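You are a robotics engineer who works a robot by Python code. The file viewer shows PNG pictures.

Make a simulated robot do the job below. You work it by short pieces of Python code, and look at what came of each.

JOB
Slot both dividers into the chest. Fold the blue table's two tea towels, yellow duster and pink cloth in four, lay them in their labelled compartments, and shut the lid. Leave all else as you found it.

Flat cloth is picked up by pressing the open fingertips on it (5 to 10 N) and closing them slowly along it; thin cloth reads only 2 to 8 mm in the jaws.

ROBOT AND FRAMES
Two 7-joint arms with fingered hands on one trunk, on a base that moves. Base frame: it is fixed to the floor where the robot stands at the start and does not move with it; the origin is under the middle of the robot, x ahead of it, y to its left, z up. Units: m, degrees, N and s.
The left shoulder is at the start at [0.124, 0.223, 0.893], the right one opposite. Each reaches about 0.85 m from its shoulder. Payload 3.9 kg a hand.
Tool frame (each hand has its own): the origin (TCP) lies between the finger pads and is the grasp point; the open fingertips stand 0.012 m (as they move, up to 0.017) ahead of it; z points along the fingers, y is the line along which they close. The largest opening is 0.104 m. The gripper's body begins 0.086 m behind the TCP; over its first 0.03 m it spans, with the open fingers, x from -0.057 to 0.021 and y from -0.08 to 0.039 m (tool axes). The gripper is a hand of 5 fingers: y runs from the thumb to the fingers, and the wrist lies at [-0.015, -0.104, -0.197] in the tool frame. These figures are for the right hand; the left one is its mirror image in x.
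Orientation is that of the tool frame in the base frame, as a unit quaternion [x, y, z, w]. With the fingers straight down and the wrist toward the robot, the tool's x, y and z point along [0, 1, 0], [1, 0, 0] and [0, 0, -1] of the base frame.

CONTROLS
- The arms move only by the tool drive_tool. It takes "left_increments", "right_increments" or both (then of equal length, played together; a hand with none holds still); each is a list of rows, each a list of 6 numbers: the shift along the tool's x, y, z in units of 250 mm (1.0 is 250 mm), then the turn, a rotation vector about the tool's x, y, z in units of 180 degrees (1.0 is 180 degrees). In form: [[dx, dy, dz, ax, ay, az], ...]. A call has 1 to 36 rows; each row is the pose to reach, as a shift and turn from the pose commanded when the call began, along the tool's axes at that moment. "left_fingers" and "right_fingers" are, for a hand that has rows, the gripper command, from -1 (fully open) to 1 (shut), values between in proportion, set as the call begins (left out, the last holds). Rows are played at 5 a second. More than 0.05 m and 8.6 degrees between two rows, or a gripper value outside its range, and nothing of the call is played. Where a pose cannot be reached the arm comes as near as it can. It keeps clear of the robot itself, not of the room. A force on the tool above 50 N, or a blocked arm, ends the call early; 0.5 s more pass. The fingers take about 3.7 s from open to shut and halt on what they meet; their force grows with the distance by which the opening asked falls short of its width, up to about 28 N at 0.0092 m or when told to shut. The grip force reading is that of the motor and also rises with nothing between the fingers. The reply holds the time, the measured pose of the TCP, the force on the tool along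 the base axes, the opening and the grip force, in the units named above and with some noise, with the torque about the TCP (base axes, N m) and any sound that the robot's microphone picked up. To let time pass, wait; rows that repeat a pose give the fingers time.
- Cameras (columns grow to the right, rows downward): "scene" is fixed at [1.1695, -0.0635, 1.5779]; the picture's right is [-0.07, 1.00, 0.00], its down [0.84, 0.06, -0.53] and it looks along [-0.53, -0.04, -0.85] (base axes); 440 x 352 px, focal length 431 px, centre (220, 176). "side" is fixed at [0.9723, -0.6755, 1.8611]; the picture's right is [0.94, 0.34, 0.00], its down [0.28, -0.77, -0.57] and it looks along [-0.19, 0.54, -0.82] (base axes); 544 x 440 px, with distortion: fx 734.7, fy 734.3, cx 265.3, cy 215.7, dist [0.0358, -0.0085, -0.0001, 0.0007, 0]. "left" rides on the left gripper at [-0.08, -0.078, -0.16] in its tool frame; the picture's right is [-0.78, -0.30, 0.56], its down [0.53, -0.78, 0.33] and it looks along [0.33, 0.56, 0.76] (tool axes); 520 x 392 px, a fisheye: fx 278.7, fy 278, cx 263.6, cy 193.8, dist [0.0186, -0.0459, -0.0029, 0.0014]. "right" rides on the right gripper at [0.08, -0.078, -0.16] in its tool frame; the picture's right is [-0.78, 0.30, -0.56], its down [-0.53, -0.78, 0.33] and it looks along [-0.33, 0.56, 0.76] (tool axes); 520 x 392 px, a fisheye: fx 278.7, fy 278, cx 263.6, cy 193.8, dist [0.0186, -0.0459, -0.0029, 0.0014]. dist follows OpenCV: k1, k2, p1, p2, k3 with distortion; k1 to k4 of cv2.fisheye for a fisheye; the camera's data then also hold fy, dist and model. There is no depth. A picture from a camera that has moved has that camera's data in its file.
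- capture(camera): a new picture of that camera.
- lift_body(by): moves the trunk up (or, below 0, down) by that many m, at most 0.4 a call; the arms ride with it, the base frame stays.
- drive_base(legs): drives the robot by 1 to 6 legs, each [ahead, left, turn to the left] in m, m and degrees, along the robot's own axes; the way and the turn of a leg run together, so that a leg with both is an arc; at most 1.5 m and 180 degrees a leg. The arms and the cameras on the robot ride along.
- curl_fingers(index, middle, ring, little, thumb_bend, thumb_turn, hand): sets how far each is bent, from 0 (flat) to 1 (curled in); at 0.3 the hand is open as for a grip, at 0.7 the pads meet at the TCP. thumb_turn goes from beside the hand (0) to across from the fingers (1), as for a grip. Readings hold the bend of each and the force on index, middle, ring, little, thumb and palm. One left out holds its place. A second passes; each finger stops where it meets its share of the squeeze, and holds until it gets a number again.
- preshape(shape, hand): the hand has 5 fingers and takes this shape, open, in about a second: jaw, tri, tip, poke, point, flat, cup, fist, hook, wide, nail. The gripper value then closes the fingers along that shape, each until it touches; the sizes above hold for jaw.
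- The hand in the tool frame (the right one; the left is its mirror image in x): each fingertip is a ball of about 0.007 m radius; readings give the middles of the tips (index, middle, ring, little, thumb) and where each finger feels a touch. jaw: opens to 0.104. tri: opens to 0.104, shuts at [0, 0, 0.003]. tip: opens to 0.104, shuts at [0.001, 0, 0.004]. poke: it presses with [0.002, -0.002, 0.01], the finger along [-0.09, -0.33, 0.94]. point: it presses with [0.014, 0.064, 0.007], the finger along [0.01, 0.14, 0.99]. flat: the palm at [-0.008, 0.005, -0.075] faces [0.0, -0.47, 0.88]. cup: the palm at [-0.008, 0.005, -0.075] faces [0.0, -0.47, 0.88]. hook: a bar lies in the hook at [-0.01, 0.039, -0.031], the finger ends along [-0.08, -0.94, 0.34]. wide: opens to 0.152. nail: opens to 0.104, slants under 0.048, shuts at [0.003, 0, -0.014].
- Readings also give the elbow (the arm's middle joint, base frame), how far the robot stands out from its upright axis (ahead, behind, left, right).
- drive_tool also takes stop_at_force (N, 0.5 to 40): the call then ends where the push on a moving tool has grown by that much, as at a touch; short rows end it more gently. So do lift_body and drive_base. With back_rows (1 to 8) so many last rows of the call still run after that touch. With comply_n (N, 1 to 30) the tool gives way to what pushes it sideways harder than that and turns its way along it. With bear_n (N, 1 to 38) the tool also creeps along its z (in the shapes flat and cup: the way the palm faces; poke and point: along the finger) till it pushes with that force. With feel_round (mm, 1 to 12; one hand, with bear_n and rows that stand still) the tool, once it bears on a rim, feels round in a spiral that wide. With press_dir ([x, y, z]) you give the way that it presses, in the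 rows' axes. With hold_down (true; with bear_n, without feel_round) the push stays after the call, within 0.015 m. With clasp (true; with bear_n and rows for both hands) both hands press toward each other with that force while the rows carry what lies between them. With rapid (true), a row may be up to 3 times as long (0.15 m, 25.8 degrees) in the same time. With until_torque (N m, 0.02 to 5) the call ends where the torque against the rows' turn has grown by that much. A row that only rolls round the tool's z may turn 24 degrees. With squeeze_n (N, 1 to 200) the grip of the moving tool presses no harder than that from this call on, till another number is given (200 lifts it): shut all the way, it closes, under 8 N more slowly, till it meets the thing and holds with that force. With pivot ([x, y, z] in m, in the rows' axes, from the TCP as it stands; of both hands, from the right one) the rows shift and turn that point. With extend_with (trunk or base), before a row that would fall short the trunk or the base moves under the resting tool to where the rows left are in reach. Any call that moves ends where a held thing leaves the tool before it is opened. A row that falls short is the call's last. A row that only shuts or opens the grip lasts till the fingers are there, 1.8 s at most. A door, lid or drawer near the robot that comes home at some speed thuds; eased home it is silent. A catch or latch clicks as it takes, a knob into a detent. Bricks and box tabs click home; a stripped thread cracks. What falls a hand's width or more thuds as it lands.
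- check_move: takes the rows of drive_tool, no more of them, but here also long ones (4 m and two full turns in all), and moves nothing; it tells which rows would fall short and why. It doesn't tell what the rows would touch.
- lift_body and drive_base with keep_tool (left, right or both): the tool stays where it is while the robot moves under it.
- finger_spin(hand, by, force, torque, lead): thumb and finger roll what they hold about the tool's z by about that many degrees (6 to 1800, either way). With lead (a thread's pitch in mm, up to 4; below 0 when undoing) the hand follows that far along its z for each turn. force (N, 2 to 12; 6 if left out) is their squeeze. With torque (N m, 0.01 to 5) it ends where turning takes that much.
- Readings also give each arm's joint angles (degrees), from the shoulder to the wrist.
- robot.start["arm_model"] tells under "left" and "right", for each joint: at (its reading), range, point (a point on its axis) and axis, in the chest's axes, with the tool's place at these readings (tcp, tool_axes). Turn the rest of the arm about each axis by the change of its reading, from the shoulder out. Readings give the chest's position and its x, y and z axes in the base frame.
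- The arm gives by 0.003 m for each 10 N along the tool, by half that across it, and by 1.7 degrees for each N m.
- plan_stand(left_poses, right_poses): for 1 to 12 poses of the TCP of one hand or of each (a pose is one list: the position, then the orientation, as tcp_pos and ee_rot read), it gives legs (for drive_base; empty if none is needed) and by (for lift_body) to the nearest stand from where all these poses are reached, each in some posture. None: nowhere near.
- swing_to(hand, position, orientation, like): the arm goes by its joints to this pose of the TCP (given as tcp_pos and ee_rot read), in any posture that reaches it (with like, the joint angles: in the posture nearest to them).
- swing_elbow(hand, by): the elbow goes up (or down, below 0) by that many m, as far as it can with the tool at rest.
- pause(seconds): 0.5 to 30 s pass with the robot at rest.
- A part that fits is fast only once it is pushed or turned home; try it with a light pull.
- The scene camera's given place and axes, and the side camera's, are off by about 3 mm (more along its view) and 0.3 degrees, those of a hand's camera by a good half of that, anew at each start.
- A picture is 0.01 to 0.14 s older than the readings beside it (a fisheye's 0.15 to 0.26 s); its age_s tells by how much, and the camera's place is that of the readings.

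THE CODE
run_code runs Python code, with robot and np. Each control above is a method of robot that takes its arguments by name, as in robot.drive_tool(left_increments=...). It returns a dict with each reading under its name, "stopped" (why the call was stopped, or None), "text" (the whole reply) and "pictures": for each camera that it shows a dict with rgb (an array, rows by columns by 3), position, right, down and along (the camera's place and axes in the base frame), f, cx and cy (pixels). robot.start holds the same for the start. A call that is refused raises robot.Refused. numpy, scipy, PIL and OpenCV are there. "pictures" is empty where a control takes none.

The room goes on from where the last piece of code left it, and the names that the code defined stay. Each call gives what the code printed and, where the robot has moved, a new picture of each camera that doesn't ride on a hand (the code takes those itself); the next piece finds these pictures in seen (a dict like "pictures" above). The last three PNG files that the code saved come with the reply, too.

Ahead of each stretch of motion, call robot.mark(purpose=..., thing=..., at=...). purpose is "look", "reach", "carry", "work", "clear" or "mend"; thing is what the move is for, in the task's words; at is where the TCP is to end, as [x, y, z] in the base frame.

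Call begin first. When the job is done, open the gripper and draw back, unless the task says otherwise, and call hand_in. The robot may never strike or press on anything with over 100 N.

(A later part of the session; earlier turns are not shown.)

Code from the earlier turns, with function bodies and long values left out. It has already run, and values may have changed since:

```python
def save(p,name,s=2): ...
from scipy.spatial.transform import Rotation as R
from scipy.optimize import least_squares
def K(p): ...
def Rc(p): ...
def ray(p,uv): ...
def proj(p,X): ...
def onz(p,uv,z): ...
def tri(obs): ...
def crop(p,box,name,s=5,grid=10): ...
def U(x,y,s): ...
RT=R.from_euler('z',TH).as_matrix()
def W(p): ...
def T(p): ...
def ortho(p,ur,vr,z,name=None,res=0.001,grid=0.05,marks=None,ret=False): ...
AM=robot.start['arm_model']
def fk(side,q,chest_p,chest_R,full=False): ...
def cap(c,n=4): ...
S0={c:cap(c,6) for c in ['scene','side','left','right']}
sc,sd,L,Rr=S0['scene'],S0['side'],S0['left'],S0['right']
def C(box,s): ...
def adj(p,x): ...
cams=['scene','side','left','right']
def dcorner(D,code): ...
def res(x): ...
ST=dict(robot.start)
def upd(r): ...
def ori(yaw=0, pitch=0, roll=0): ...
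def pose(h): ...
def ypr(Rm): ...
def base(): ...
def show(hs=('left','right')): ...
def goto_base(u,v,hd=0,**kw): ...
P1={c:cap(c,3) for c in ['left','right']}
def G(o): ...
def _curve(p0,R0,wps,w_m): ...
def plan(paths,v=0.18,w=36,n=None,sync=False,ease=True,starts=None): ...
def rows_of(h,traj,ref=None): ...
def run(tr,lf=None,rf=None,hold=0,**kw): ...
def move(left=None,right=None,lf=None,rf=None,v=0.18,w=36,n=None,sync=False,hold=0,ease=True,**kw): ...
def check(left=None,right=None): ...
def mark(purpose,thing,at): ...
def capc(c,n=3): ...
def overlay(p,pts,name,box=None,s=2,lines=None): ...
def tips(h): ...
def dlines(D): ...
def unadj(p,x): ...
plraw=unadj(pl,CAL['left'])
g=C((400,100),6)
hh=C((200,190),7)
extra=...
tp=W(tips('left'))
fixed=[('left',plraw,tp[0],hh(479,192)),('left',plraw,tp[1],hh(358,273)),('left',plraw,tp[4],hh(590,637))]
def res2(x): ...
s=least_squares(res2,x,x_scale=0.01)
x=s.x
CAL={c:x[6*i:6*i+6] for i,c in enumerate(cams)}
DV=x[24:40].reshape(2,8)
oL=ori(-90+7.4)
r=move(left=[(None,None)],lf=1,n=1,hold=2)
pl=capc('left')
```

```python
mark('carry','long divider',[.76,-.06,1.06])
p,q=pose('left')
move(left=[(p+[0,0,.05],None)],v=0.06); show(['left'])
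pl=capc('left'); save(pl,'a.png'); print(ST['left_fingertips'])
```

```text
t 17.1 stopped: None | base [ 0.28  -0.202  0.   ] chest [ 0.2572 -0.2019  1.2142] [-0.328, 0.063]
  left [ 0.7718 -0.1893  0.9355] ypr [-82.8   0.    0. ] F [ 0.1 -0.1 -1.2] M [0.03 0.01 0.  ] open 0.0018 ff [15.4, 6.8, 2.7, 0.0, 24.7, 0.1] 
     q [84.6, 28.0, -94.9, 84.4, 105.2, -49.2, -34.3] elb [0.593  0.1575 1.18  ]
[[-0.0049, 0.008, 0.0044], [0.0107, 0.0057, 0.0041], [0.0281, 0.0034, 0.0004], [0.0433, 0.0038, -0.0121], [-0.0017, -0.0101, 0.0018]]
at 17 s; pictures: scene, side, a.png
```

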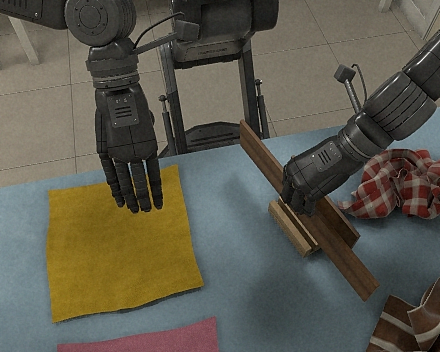

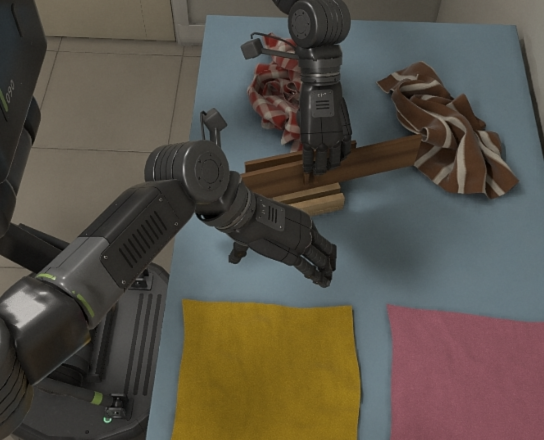

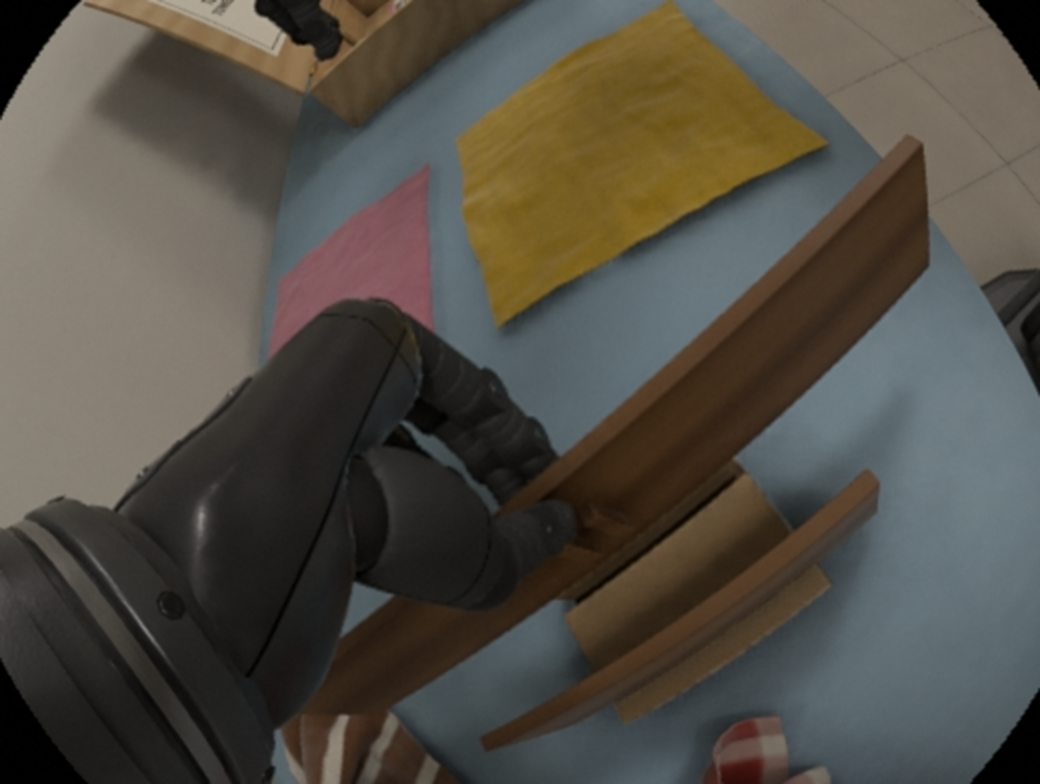

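```python
move(left=[([.77,-.18,1.01],None),([.76,0.02,1.07],ori(-99))]); show(['left'])
Q={c:capc(c) for c in cams}
save(Q['left'],'a.png'); save(Q['right'],'b.png'); save(Q['scene'],'c.png',3)
def chestT():
    return T(ST['chest position']), RT.T@np.array(ST['chest axes']).T
def ik(h,p,Rm,q0,chest=None,wq=0.002):
    cp,cR=chest or chestT(); rg=np.array(AM[h]['range']); q0=np.array(q0,float)
    def f(q):
        P,Qm=fk(h,q,cp,cR)
        return np.r_[(P-p)*10,R.from_matrix(Qm@Rm.T).as_rotvec()*2,np.radians(q-q0)*wq]
    s=least_squares(f,np.clip(q0,rg[:,0]+1e-3,rg[:,1]-1e-3),bounds=(rg[:,0],rg[:,1]))
    return s.x,np.linalg.norm(s.fun[:6])
q0=np.array(ST['right_joint angles'])
qg,e=ik('right',np.array([.766,-.16,.98]),ori(106),[85,30,-95,85,100,-50,-35]); print(qg,e)
for t in np.linspace(0,1,11):
    P,Qm,pts,_=fk('right',q0+(qg-q0)*t,*chestT(),True); print(round(t,1),P,pts[5],pts[3])
```

```text
t 20.2 stopped: None | base [ 0.28  -0.202  0.   ] chest [ 0.2572 -0.2008  1.2118] [-0.328, 0.063]
  left [0.7605 0.0207 1.0699] ypr [-98.9  -0.1  -0.4] F [-0.1  0.2 -1.4] M [-0.02 -0.01  0.01] open 0.0018 ff [15.7, 6.6, 3.4, 0.1, 26.0, 0.0] 
     q [94.1, 49.6, -84.6, 80.3, 125.0, -83.7, -67.4] elb [0.5234 0.2583 1.226 ]
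[ 84.8811  14.6365 -86.0547  68.628  114.555  -68.5445 -58.3252] 3.6436310601927946e-06
0.0 [ 0.7273 -0.4283  1.0322] [ 0.6229 -0.443   1.2295] [ 0.4641 -0.6991  1.2626]
0.1 [ 0.7023 -0.3318  1.0359] [ 0.6491 -0.43    1.2297] [ 0.4867 -0.6839  1.2619]
0.2 [ 0.6969 -0.246   1.0844] [ 0.674  -0.4151  1.229 ] [ 0.5082 -0.6671  1.259 ]
0.3 [ 0.7263 -0.1886  1.1558] [ 0.6974 -0.3985  1.2272] [ 0.5284 -0.6487  1.2541]
0.4 [ 0.7895 -0.1683  1.2178] [ 0.7191 -0.3805  1.2243] [ 0.5469 -0.6289  1.2473]
0.5 [ 0.869  -0.1804  1.2407] [ 0.7391 -0.3613  1.2202] [ 0.5637 -0.6078  1.2388]
0.6 [ 0.9367 -0.2078  1.2111] [ 0.7572 -0.3411  1.2146] [ 0.5784 -0.5855  1.2288]
0.7 [ 0.9652 -0.2287  1.1383] [ 0.7733 -0.3204  1.2077] [ 0.5909 -0.5623  1.2175]
0.8 [ 0.9397 -0.227   1.0521] [ 0.7875 -0.2992  1.1992] [ 0.6011 -0.5381  1.2053]
0.9 [ 0.8653 -0.2     0.9899] [ 0.7994 -0.2777  1.1891] [ 0.6087 -0.5133  1.1923]
1.0 [ 0.766 -0.16   0.98 ] [ 0.8092 -0.2562  1.1772] [ 0.6138 -0.4879  1.1788]
at 20 s; pictures: scene, side, a.png, b.png, c.png
```

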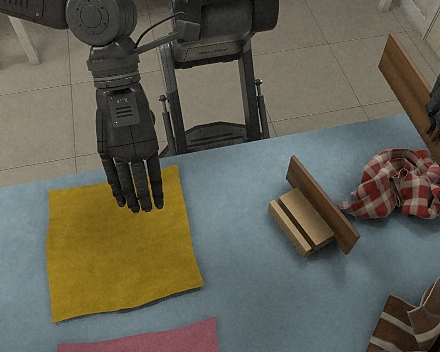

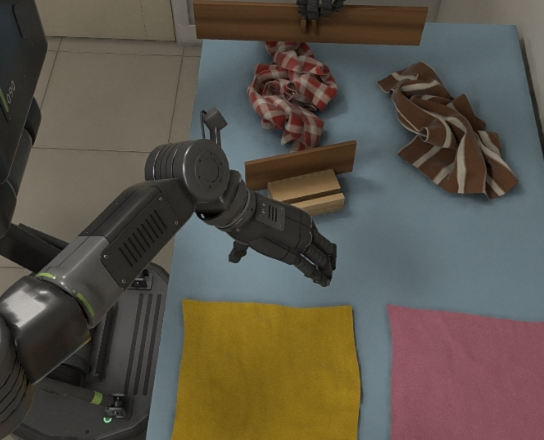

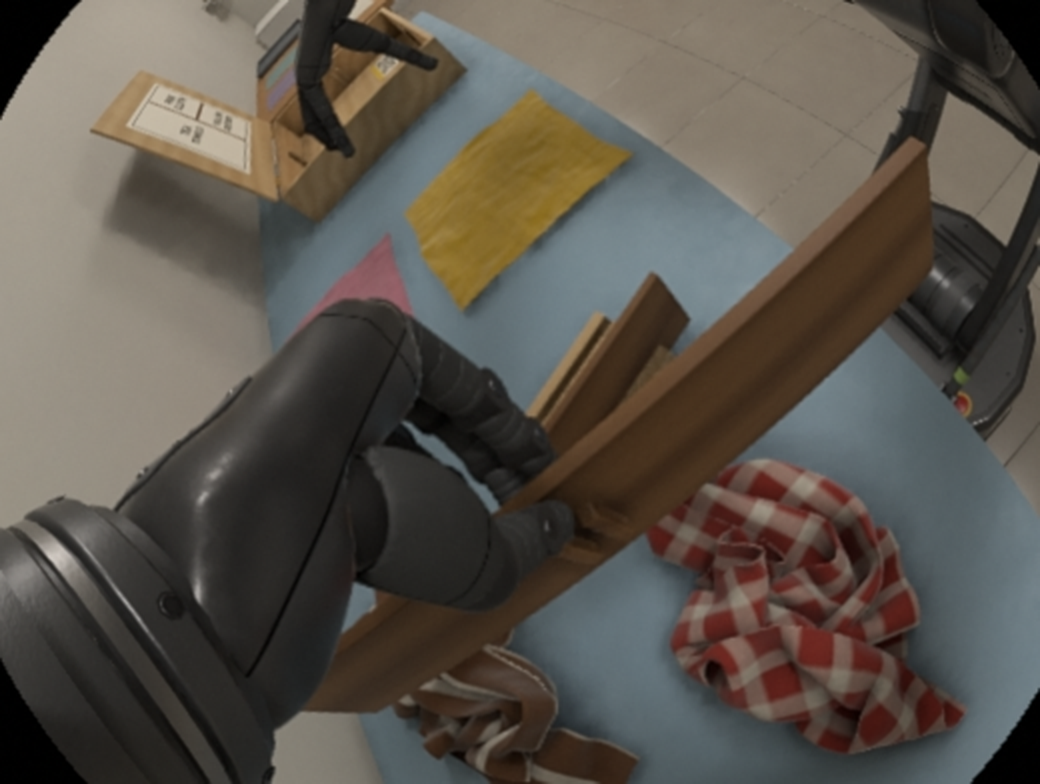

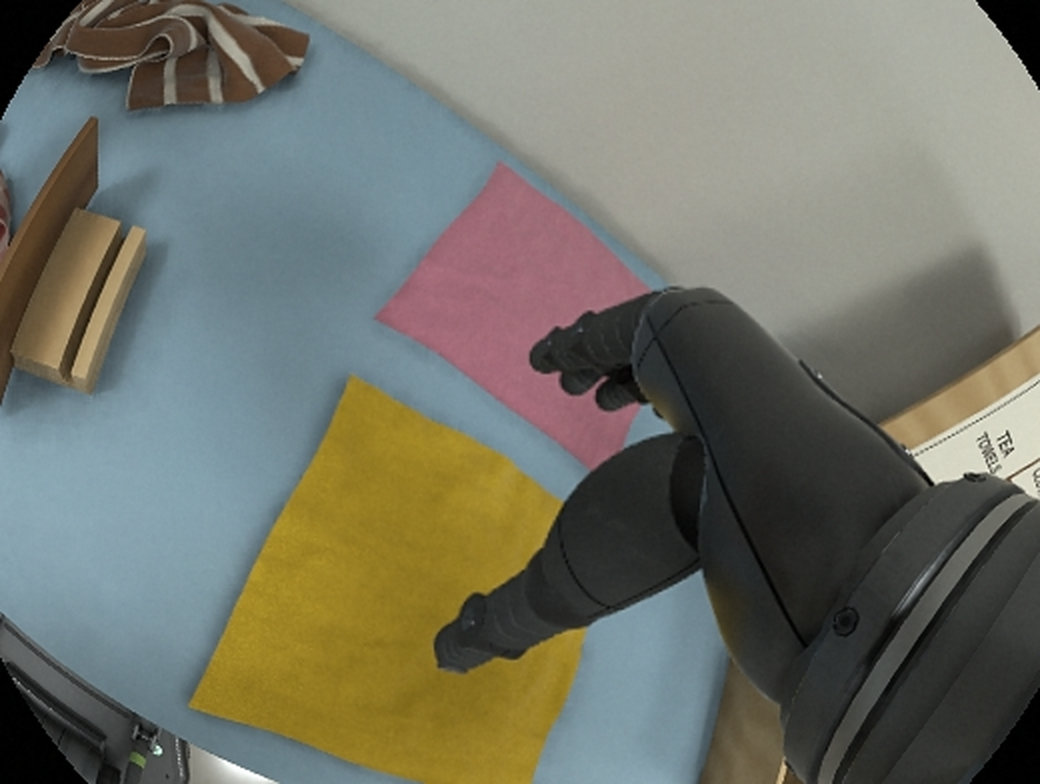

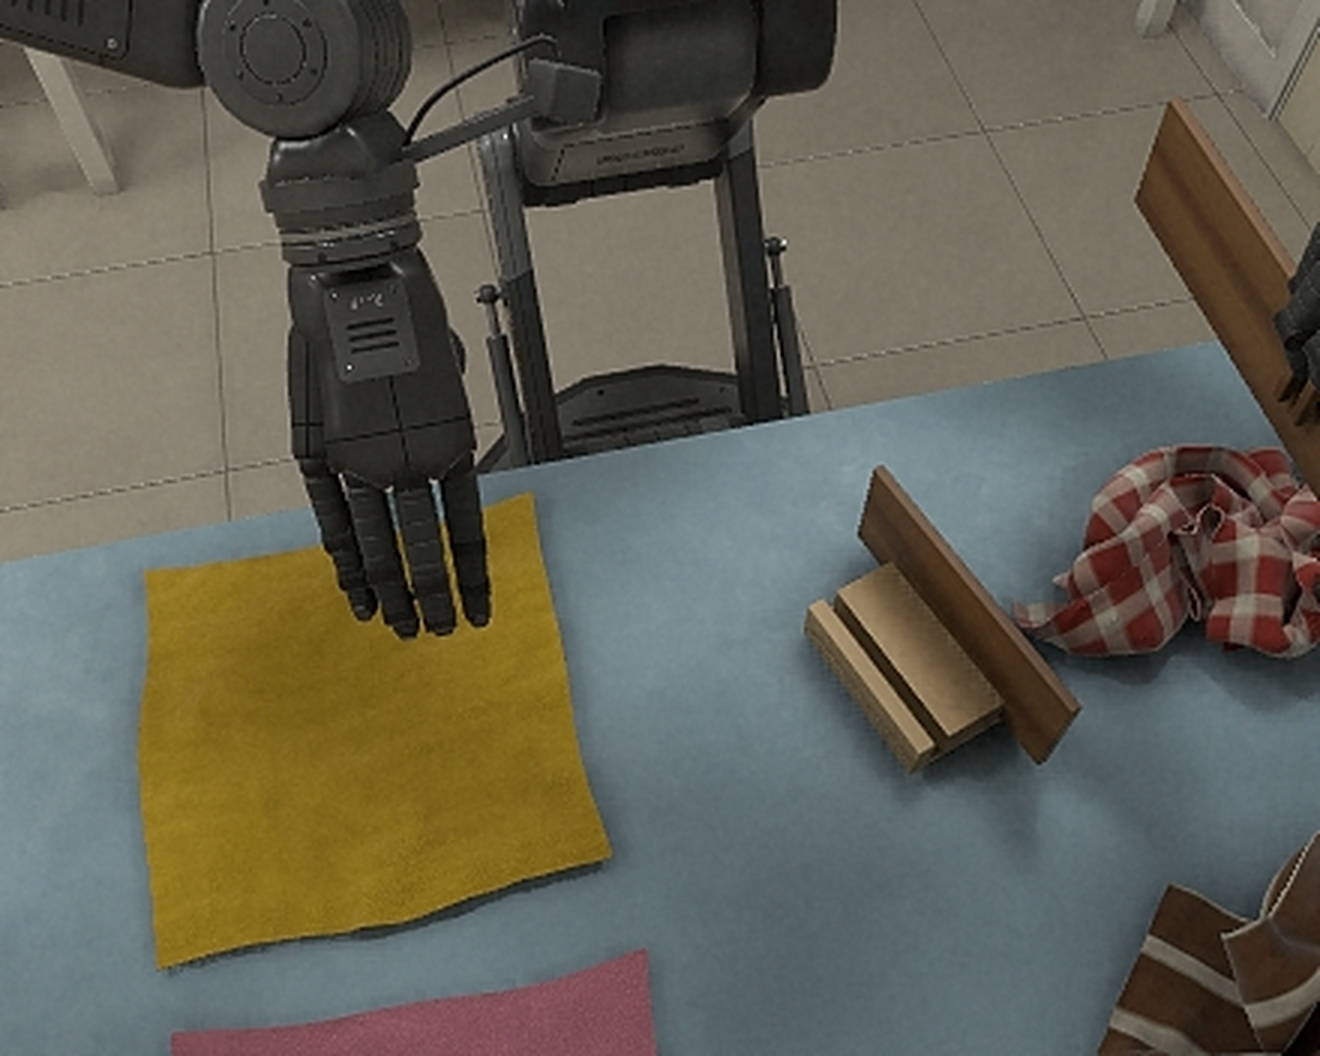

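```python
def bcorner(P,dims,code):
    # P: top-edge middle (table frame) + euler zyx ; dims: L,th,H
    Rm=R.from_euler('ZYX',P[3:]).as_matrix()
    return P[:3]+Rm@np.array([code[0]*dims[0]/2,code[1]*dims[1]/2,-(1-code[2])*dims[2]])
def fitbox(obs,P0,dims,prior=None):
    def f(P):
        r=[(proj(p,W(bcorner(P,dims,k)))-uv) for p,k,uv in obs]
        r=np.ravel(r)
        if prior is not None: r=np.r_[r,prior(P)]
        return r
    s=least_squares(f,np.array(P0,float),x_scale=.01); print('fit',s.x[:3],np.degrees(s.x[3:]),'rms',np.sqrt(np.mean(s.fun**2)).round(2),np.round(s.fun,1)); return s.x
def blines(P,dims):
    c=lambda *k:bcorner(P,dims,k)
    return [(c(-1,s,z),c(1,s,z)) for s in (-1,1) for z in (0,1)]+[(c(e,s,0),c(e,s,1)) for e in (-1,1) for s in (-1,1)]
dL=(0.3755,0.0075,0.0795); dS=(0.1955,0.0075,0.0795)
PS=fitbox([(Q['scene'],(-1,-1,1),U(873,468,3)),(Q['scene'],(-1,1,1),U(882,464,3)),(Q['scene'],(-1,-1,0),U(859,536,3)),(Q['scene'],(1,-1,1),U(1073,714,3)),(Q['scene'],(1,1,1),U(1082,709,3)),(Q['scene'],(1,-1,0),U(1039,766,3)),
(Q['left'],(-1,-1,1),U(653,272,2)),(Q['left'],(-1,1,0),U(691,320,2)),(Q['right'],(1,-1,1),U(98,120,2)),(Q['right'],(1,-1,0),U(98,184,2))],[.76,-.135,.8925,.27,0,0],dS,lambda P:[(P[2]-.8925)/.001,P[4]/.003,P[5]/.01])
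overlay(Q['side'],[],'a.png',box=(180,0,440,230),s=5,lines=blines(PS,dS))
overlay(Q['left'],[],'b.png',box=(400,55,490,160),s=8)
overlay(Q['scene'],[],'c.png',box=(365,20,440,170),s=7)
```

```text
fit [ 0.7583 -0.1316  0.8923] [16.6945 -0.0353  0.0688] rms 0.45 [ 0.3  0.4  0.6  0.1 -0.2 -0.2 -0.3 -0.1  0.2 -0.4 -0.3  0.3 -0.8 -0.4  0.5  0.1 -0.2 -1.  -0.1  1.2 -0.2 -0.2  0.1]
at 20 s; pictures: a.png, b.png, c.png
```

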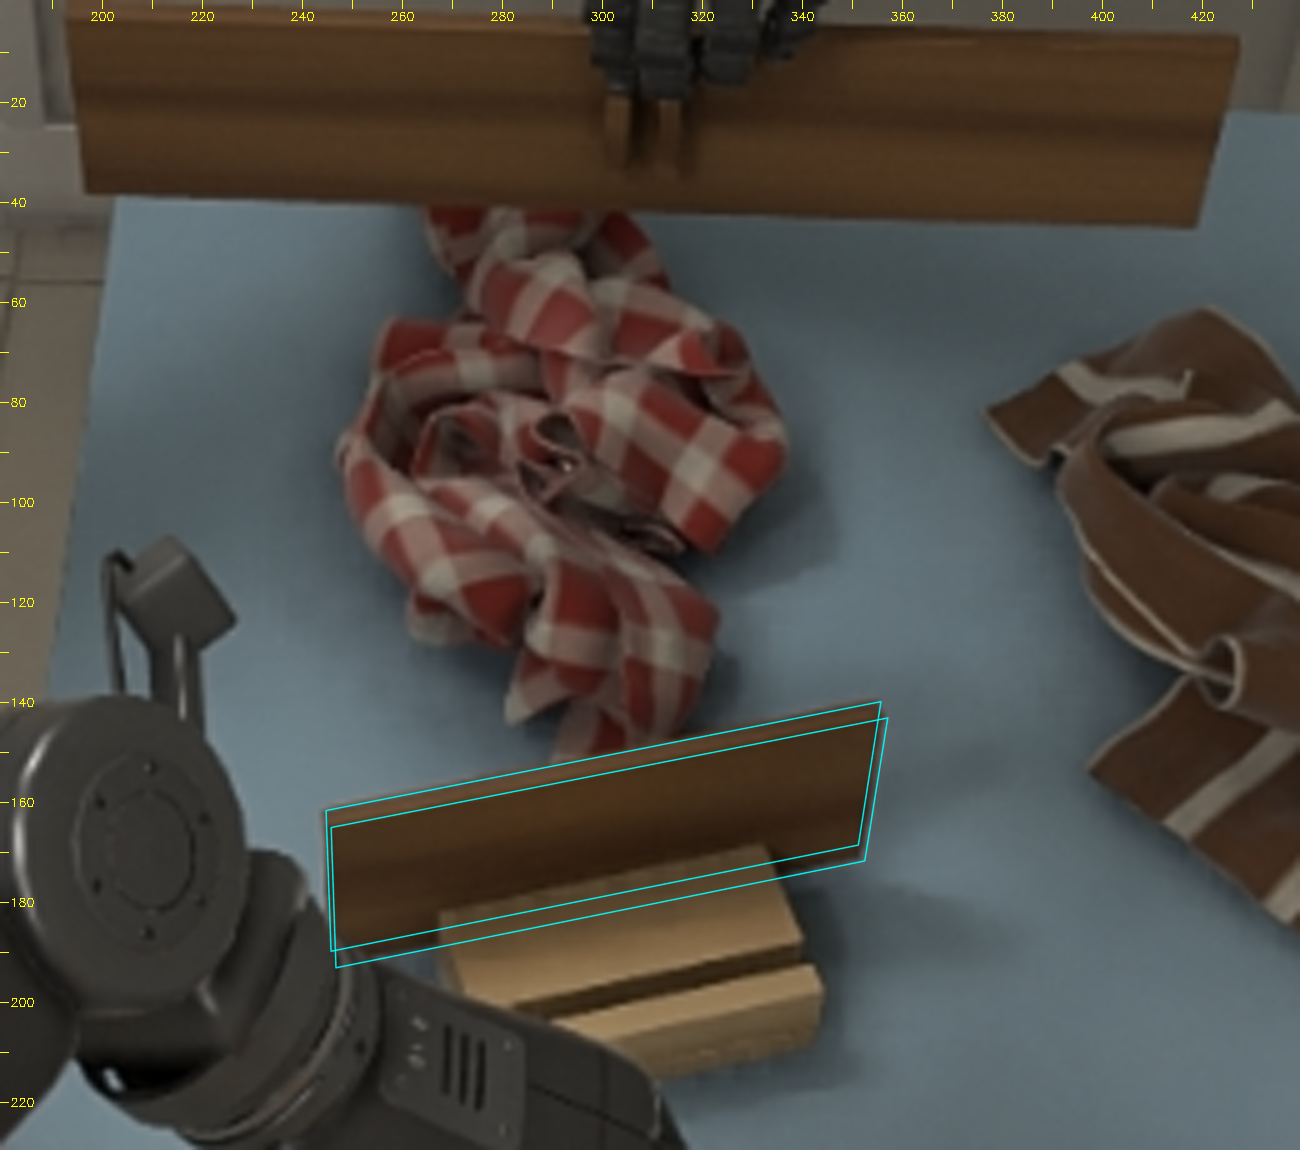

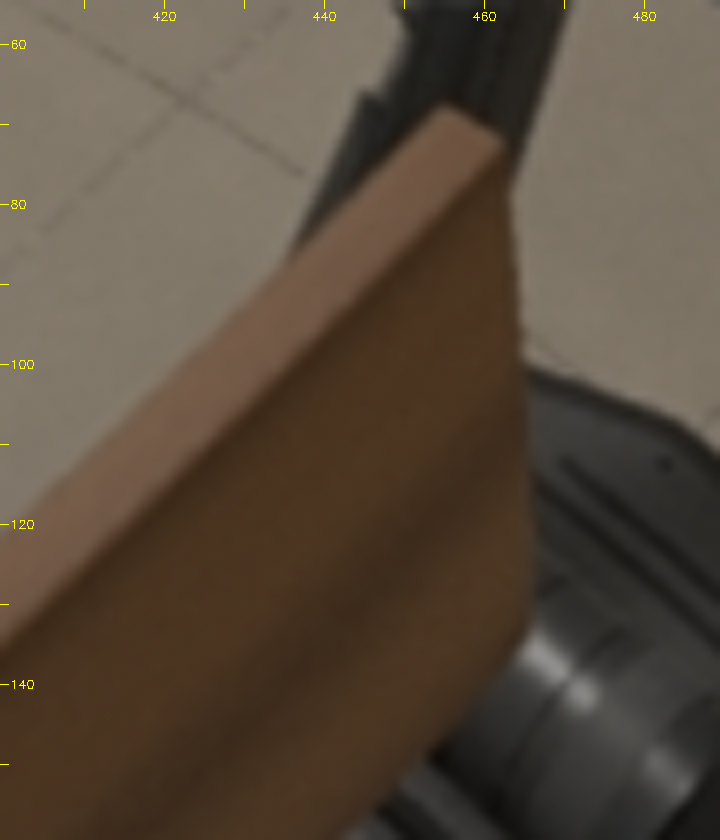

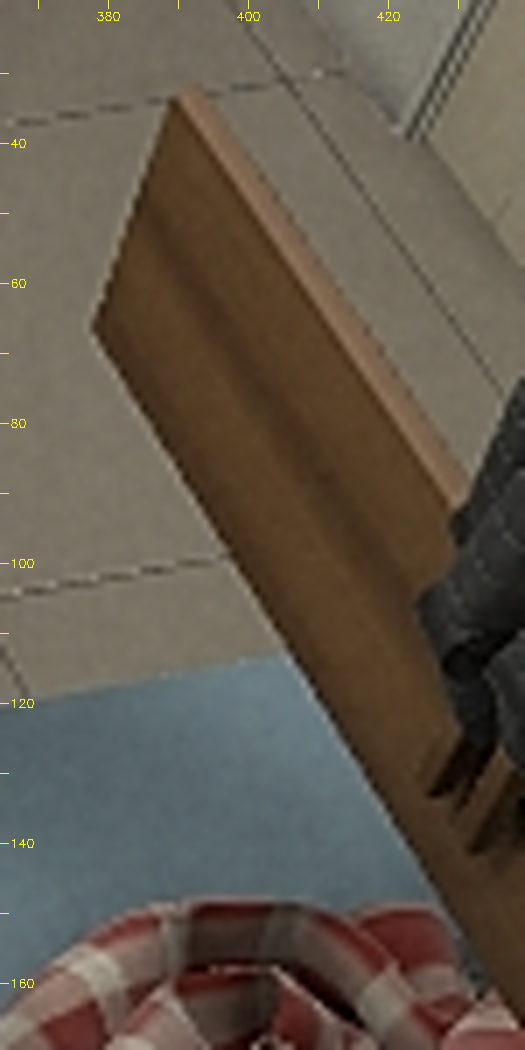

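```python
a=C((180,0),5); b=C((400,55),8); c=C((365,20),7)
PLo=fitbox([(Q['side'],(-1,-1,0),a(85,193)),(Q['side'],(1,-1,0),a(1197,228)),(Q['side'],(1,1,1),a(1240,35)),
(Q['left'],(-1,-1,1),b(445,99)),(Q['left'],(-1,1,1),b(507,143)),(Q['left'],(-1,1,0),b(538,622)),
(Q['scene'],(-1,-1,1),c(173,96)),(Q['scene'],(-1,1,1),c(196,86)),(Q['scene'],(-1,-1,0),c(90,331))],[.76,.02,1.078,0,0,0],dL)
def inhand(h,P):
    p,q=pose(h); return q.T@(P[:3]-p), q.T@R.from_euler('ZYX',P[3:]).as_matrix()
def outhand(h,IH):
    p,q=pose(h); return np.r_[p+q@IH[0],R.from_matrix(q@IH[1]).as_euler('ZYX')]
def tcp_for(IH,P):
    q=R.from_euler('ZYX',P[3:]).as_matrix()@IH[1].T; return (np.array(P[:3])-q@IH[0],q)
IHL=inhand('left',PLo); print(IHL)
overlay(Q['left'],[],'a.png',lines=blines(PLo,dL))
oR=ori(90+16.7)
def swing(h,p,q,like=None):
    a=dict(hand=h,position=W(p).tolist(),orientation=R.from_matrix(RT@q).as_quat().tolist())
    if like is not None: a['like']=[float(x) for x in like]
    return upd(robot.swing_to(**a))
mark('reach','short divider',[.7583,-.1316,.880])
try:
    swing('right',[.7583,-.145,.975],oR,qg); show(['right'])
except robot.Refused as ex: print('refused',ex)
```

```text
fit [0.7634 0.0242 1.074 ] [1.4434 1.0171 3.071 ] rms 0.6 [ 0.5  1.4 -0.6  0.3  0.2 -0.2 -0.4  0.2  0.  -0.5  0.2  1.1 -0.1 -0.9  0.7 -0.4 -0.5 -0.7]
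(array([ 0.0024, -0.004 , -0.0041]), array([[ 0.9838, -0.1779,  0.0209],
       [-0.1787, -0.9826,  0.0511],
       [ 0.0114, -0.054 , -0.9985]]))
t 26.7 stopped: None | base [ 0.28  -0.202  0.   ] chest [ 0.258  -0.1991  1.2138] [-0.328, 0.063]
  right [ 0.7585 -0.1449  0.9748] ypr [106.5  -0.2  -0.1] F [ 0.2 -0.2  0.1] M [0.02 0.03 0.  ] open 0.1038 ff [0.0, 0.0, 0.0, 0.0, 0.0, 0.1] 
     q [84.2, 13.8, -86.3, 70.3, 113.4, -66.9, -56.7] elb [ 0.6157 -0.4831  1.177 ]
at 27 s; pictures: scene, side, a.png
```

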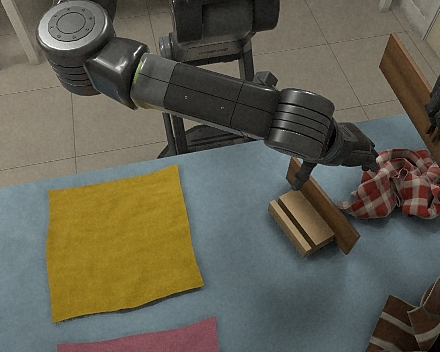

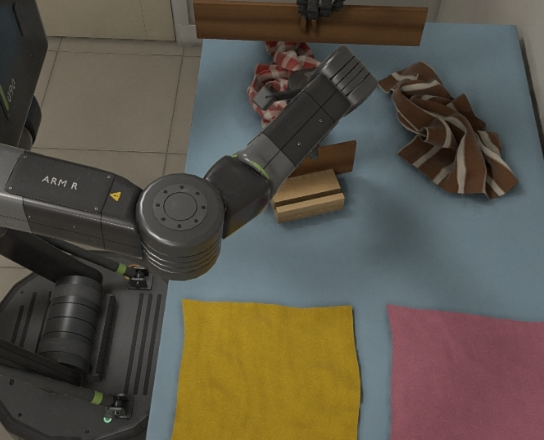

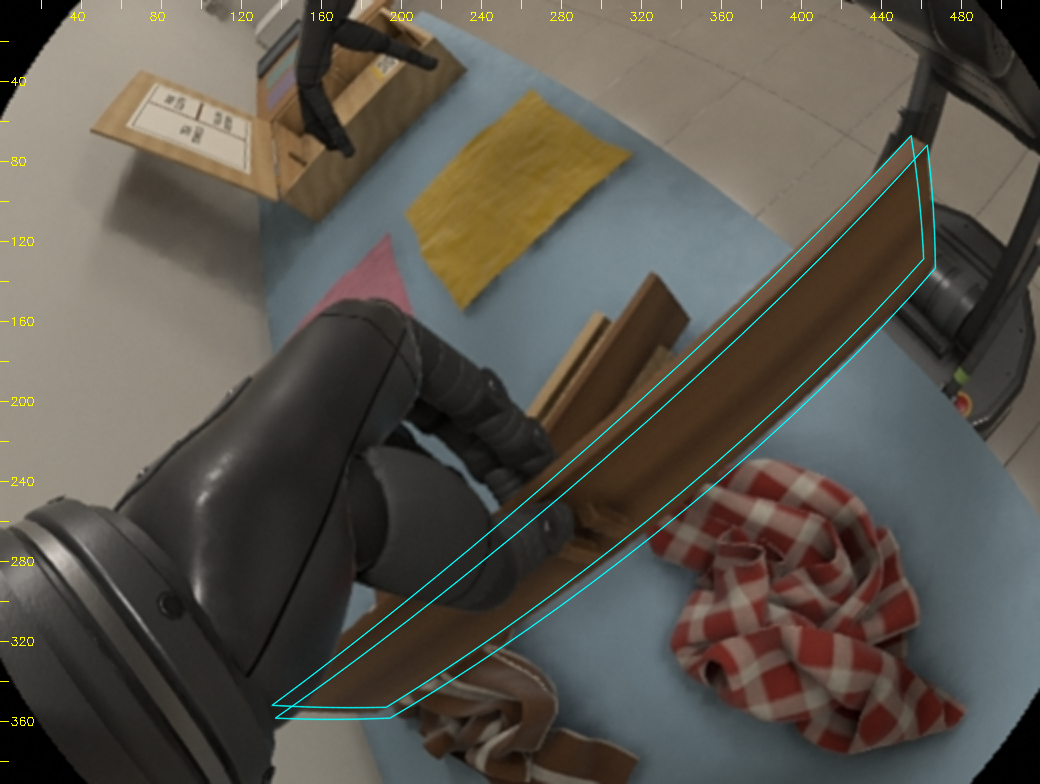

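```python
Q2={c:capc(c) for c in ['left','right']}
overlay(Q2['right'],tips('right'),'a.png',lines=blines(outhand('left',IHL),dL)+blines(PS,dS))
save(Q2['left'],'b.png')
overlay(Q2['right'],tips('right'),'c.png',box=(200,150,320,350),s=6)
```

```text
at 27 s; pictures: a.png, b.png, c.png
```

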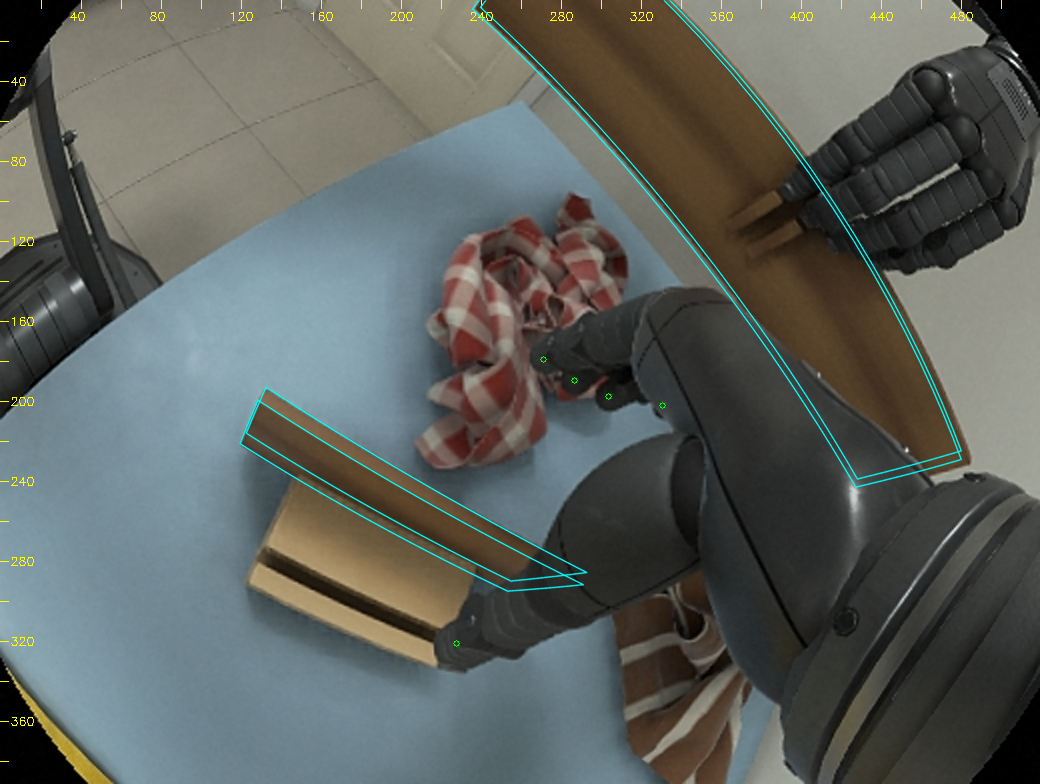

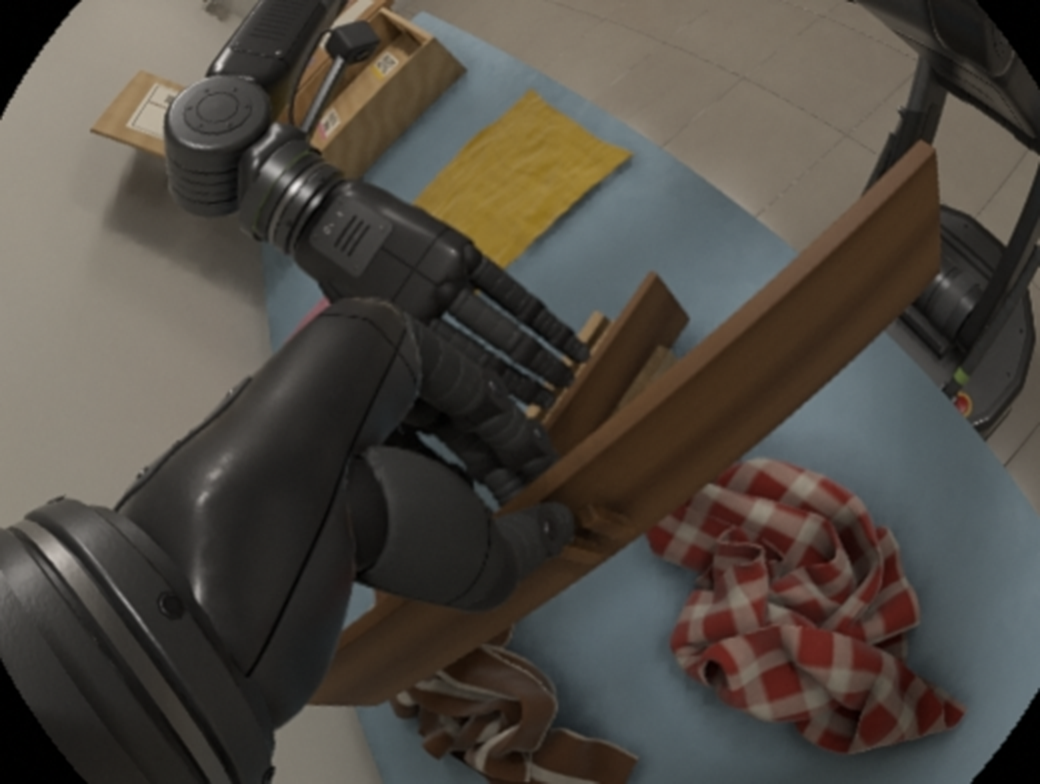

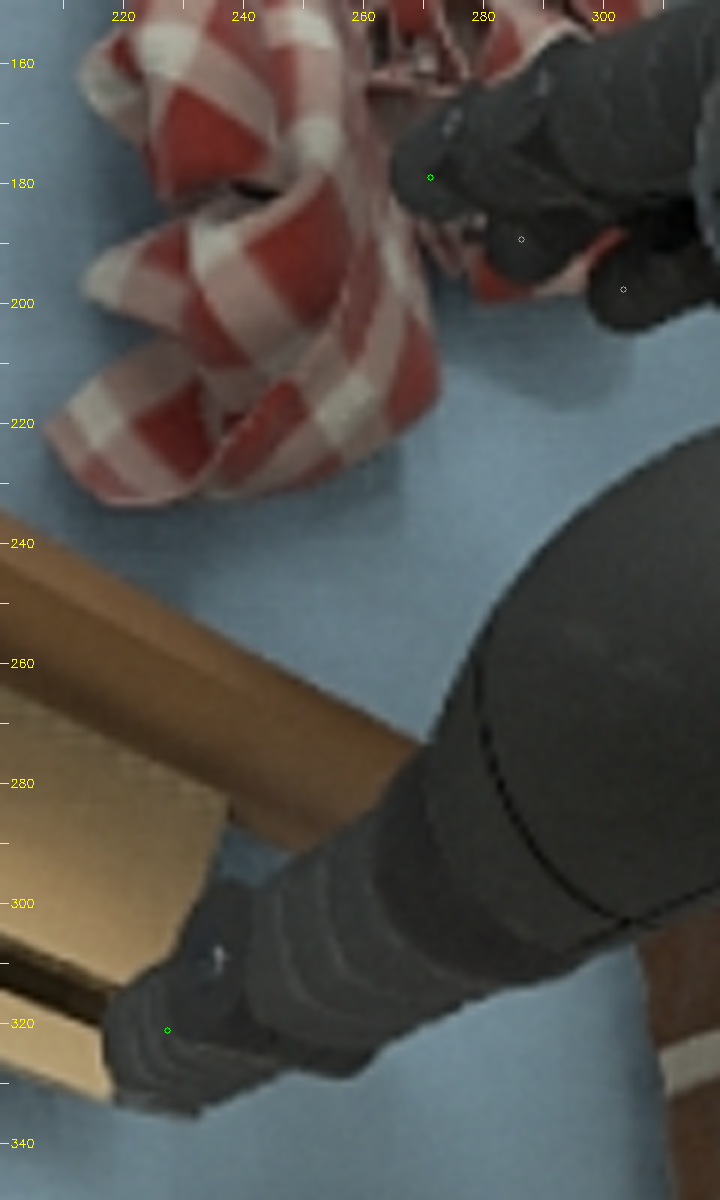

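```python
print(ST['left_fingertips'],ST['left_touch'],ST['left_finger forces'])
move(right=[([.7583,-.133,.925],oR),([.7583,-.1316,.874],oR)],rf=G(0.034),v=0.07); show(['right'])
r=move(right=[(None,None)],rf=1,n=1,hold=1); show(['right']); print(ST['right_fingertips'],ST['right_touch'])
pr=capc('right'); pl=capc('left'); overlay(pr,tips('right'),'a.png',lines=blines(PS,dS)); overlay(pl,[],'b.png',lines=blines(outhand('left',IHL),dL))
```

```text
[[-0.0058, 0.0067, 0.0034], [0.0107, 0.0057, 0.0041], [0.0269, 0.0037, 0.0], [0.0433, 0.0038, -0.0121], [0.0006, -0.01, 0.0019]] [[-0.006, 0.0031, 0.0034], [0.0091, 0.0008, 0.0032], [0.0261, -0.0011, 0.0002], None, [-0.0002, -0.0066, 0.0014]] [15.5, 6.3, 3.5, 0.0, 25.1, 0.0]
t 29.2 stopped: None | base [ 0.28  -0.202  0.   ] chest [ 0.2581 -0.199   1.2131] [-0.328, 0.063]
  right [ 0.7578 -0.1323  0.8737] ypr [107.    0.3   0.3] F [0.3 0.  0.1] M [-0.    0.05  0.02] open 0.0321 ff [0.0, 0.0, 0.1, 0.1, 0.0, 0.1] 
     q [75.1, 9.1, -89.3, 62.1, 110.1, -61.6, -64.3] elb [ 0.609 -0.457  1.124]
t 31.0 stopped: None | base [ 0.28  -0.202  0.   ] chest [ 0.2581 -0.1991  1.2131] [-0.328, 0.063]
  right [ 0.7578 -0.1323  0.8739] ypr [107.1   0.2   0.3] F [ 0.4 -0.2  0. ] M [0.04 0.07 0.05] open 0.0 ff [17.4, 6.2, 2.7, 0.9, 27.2, 0.0] 
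     q [75.1, 9.1, -89.2, 62.1, 110.1, -61.7, -64.3] elb [ 0.609 -0.457  1.124]
[[0.0074, 0.0085, 0.0046], [-0.0097, 0.007, 0.0035], [-0.0287, 0.005, 0.0], [-0.0427, 0.0035, -0.0128], [0.0028, -0.0093, 0.0031]] [[0.0069, 0.0043, 0.0057], [-0.0098, 0.0017, 0.0033], [-0.0275, -0.0001, 0.0001], [-0.0424, -0.0009, -0.0118], [0.0006, -0.004, 0.0025]]
at 31 s; pictures: scene, side, a.png, b.png
```

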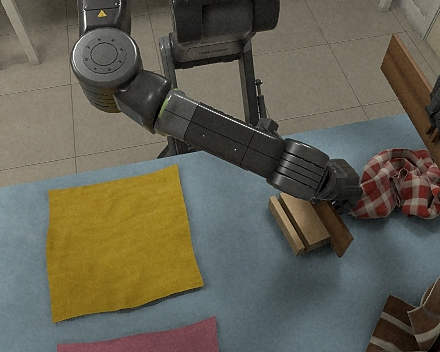

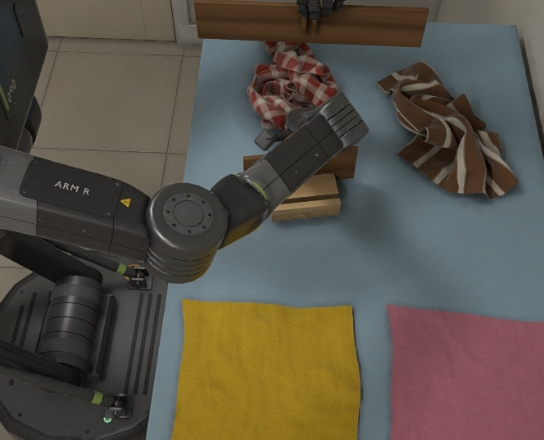

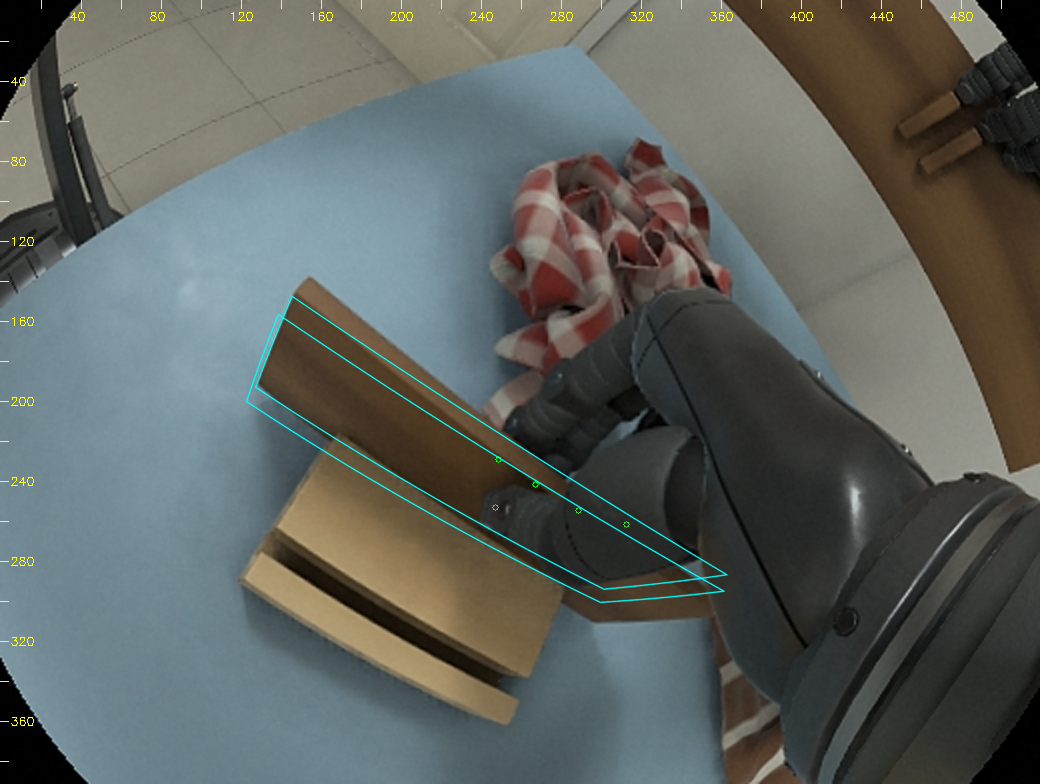

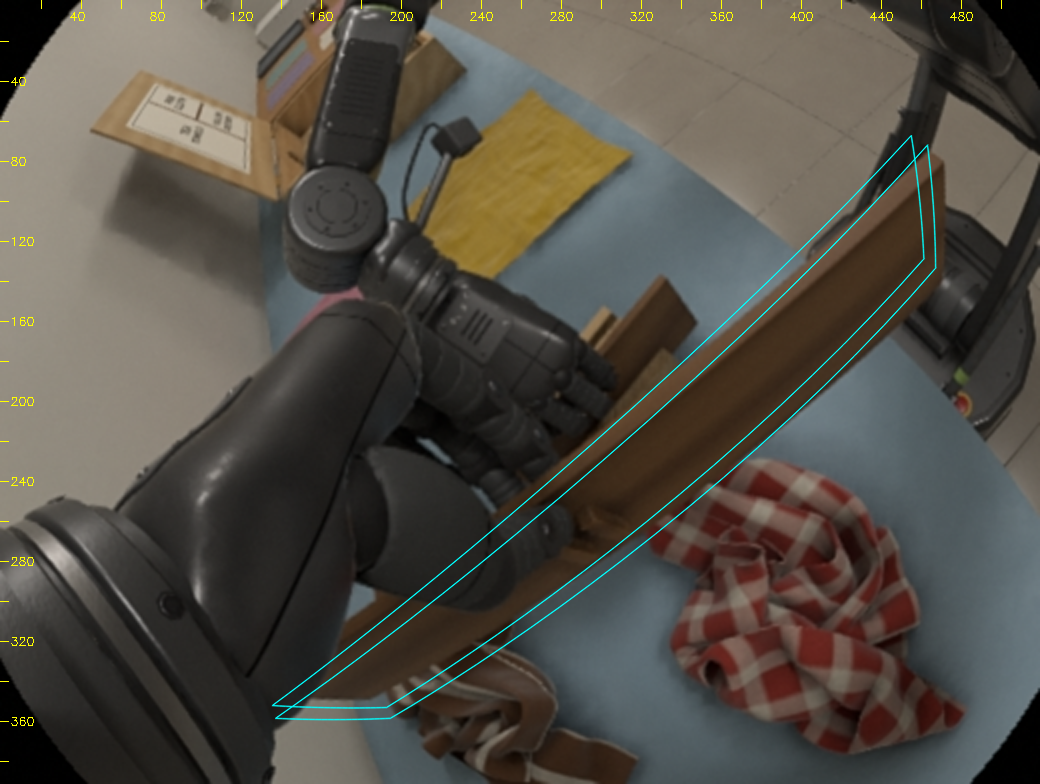

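```python
Rr0=adj(S0['right'],CAL['right']); k=C((350,0),5)
for n,o in {'back-left top':[(Rr0,k(157,425)),(Q['left'],U(281,192,2))],
'back-left bottom':[(Rr0,k(53,495)),(Q['left'],U(316,221,2))],
'lid top left':[(Rr0,k(553,68)),(Q['left'],U(91,131,2))],
'lid top right':[(Rr0,k(765,463)),(Q['left'],U(140,72,2))],
'front right top':[(Rr0,k(555,1145)),(Q['left'],U(386,9,2))]}.items():
    X,e=tri(o); print(n,T(X),e)
print(T(onz(Q['left'],U(467,70,2),.803)))
mark('carry','short divider',[.72,-.46,1.07])
p,q=pose('right')
move(right=[(p+[0,0,.05],None)],v=0.07)
move(right=[([.75,-.19,1.0],ori(92)),([.73,-.45,1.07],ori(7))],w=40); show()
Q3={c:capc(c) for c in ['left','right']}
save(Q3['left'],'a.png'); save(Q3['right'],'b.png')
```

```text
back-left top [ 0.9983 -0.8498  0.9124] [array([ 0.3, -0.1]), array([0.2, 0.1])]
back-left bottom [ 1.0113 -0.8604  0.8133] [array([ 0.4, -0.2]), array([0.4, 0.2])]
lid top left [ 1.0924 -0.8632  1.2963] [array([-0.8,  0.4]), array([-0.6, -0.5])]
lid top right [ 1.0928 -1.3398  1.2979] [array([-0.8,  0.3]), array([-0.6, -0.5])]
front right top [ 0.6093 -1.3266  0.8978] [array([-1.3,  0.5]), array([-0.9, -0.6])]
[ 0.6129 -0.8713  0.803 ]
t 37.2 stopped: None | base [ 0.28  -0.202  0.   ] chest [ 0.257  -0.201   1.2139] [-0.328, 0.063]
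  left [0.7605 0.0203 1.0699] ypr [-98.9  -0.1  -0.4] F [-0.  -0.1 -1.7] M [-0.02  0.01  0.  ] open 0.0015 ff [15.2, 4.6, 4.5, 0.0, 24.4, 0.0] 
     q [93.4, 49.6, -84.0, 80.3, 124.5, -83.8, -67.4] elb [0.5234 0.2583 1.226 ]
  right [ 0.7287 -0.4504  1.0694] ypr [ 7.  -0.1  0.1] F [-0.  -0.1 -0.8] M [ 0.01 -0.    0.02] open 0.0 ff [17.6, 4.8, 3.9, 0.6, 26.9, 0.1] 
     q [104.8, 66.5, -95.5, 122.5, 69.5, -69.2, 53.5] elb [ 0.4387 -0.7166  1.248 ]
at 37 s; pictures: scene, side, a.png, b.png
```

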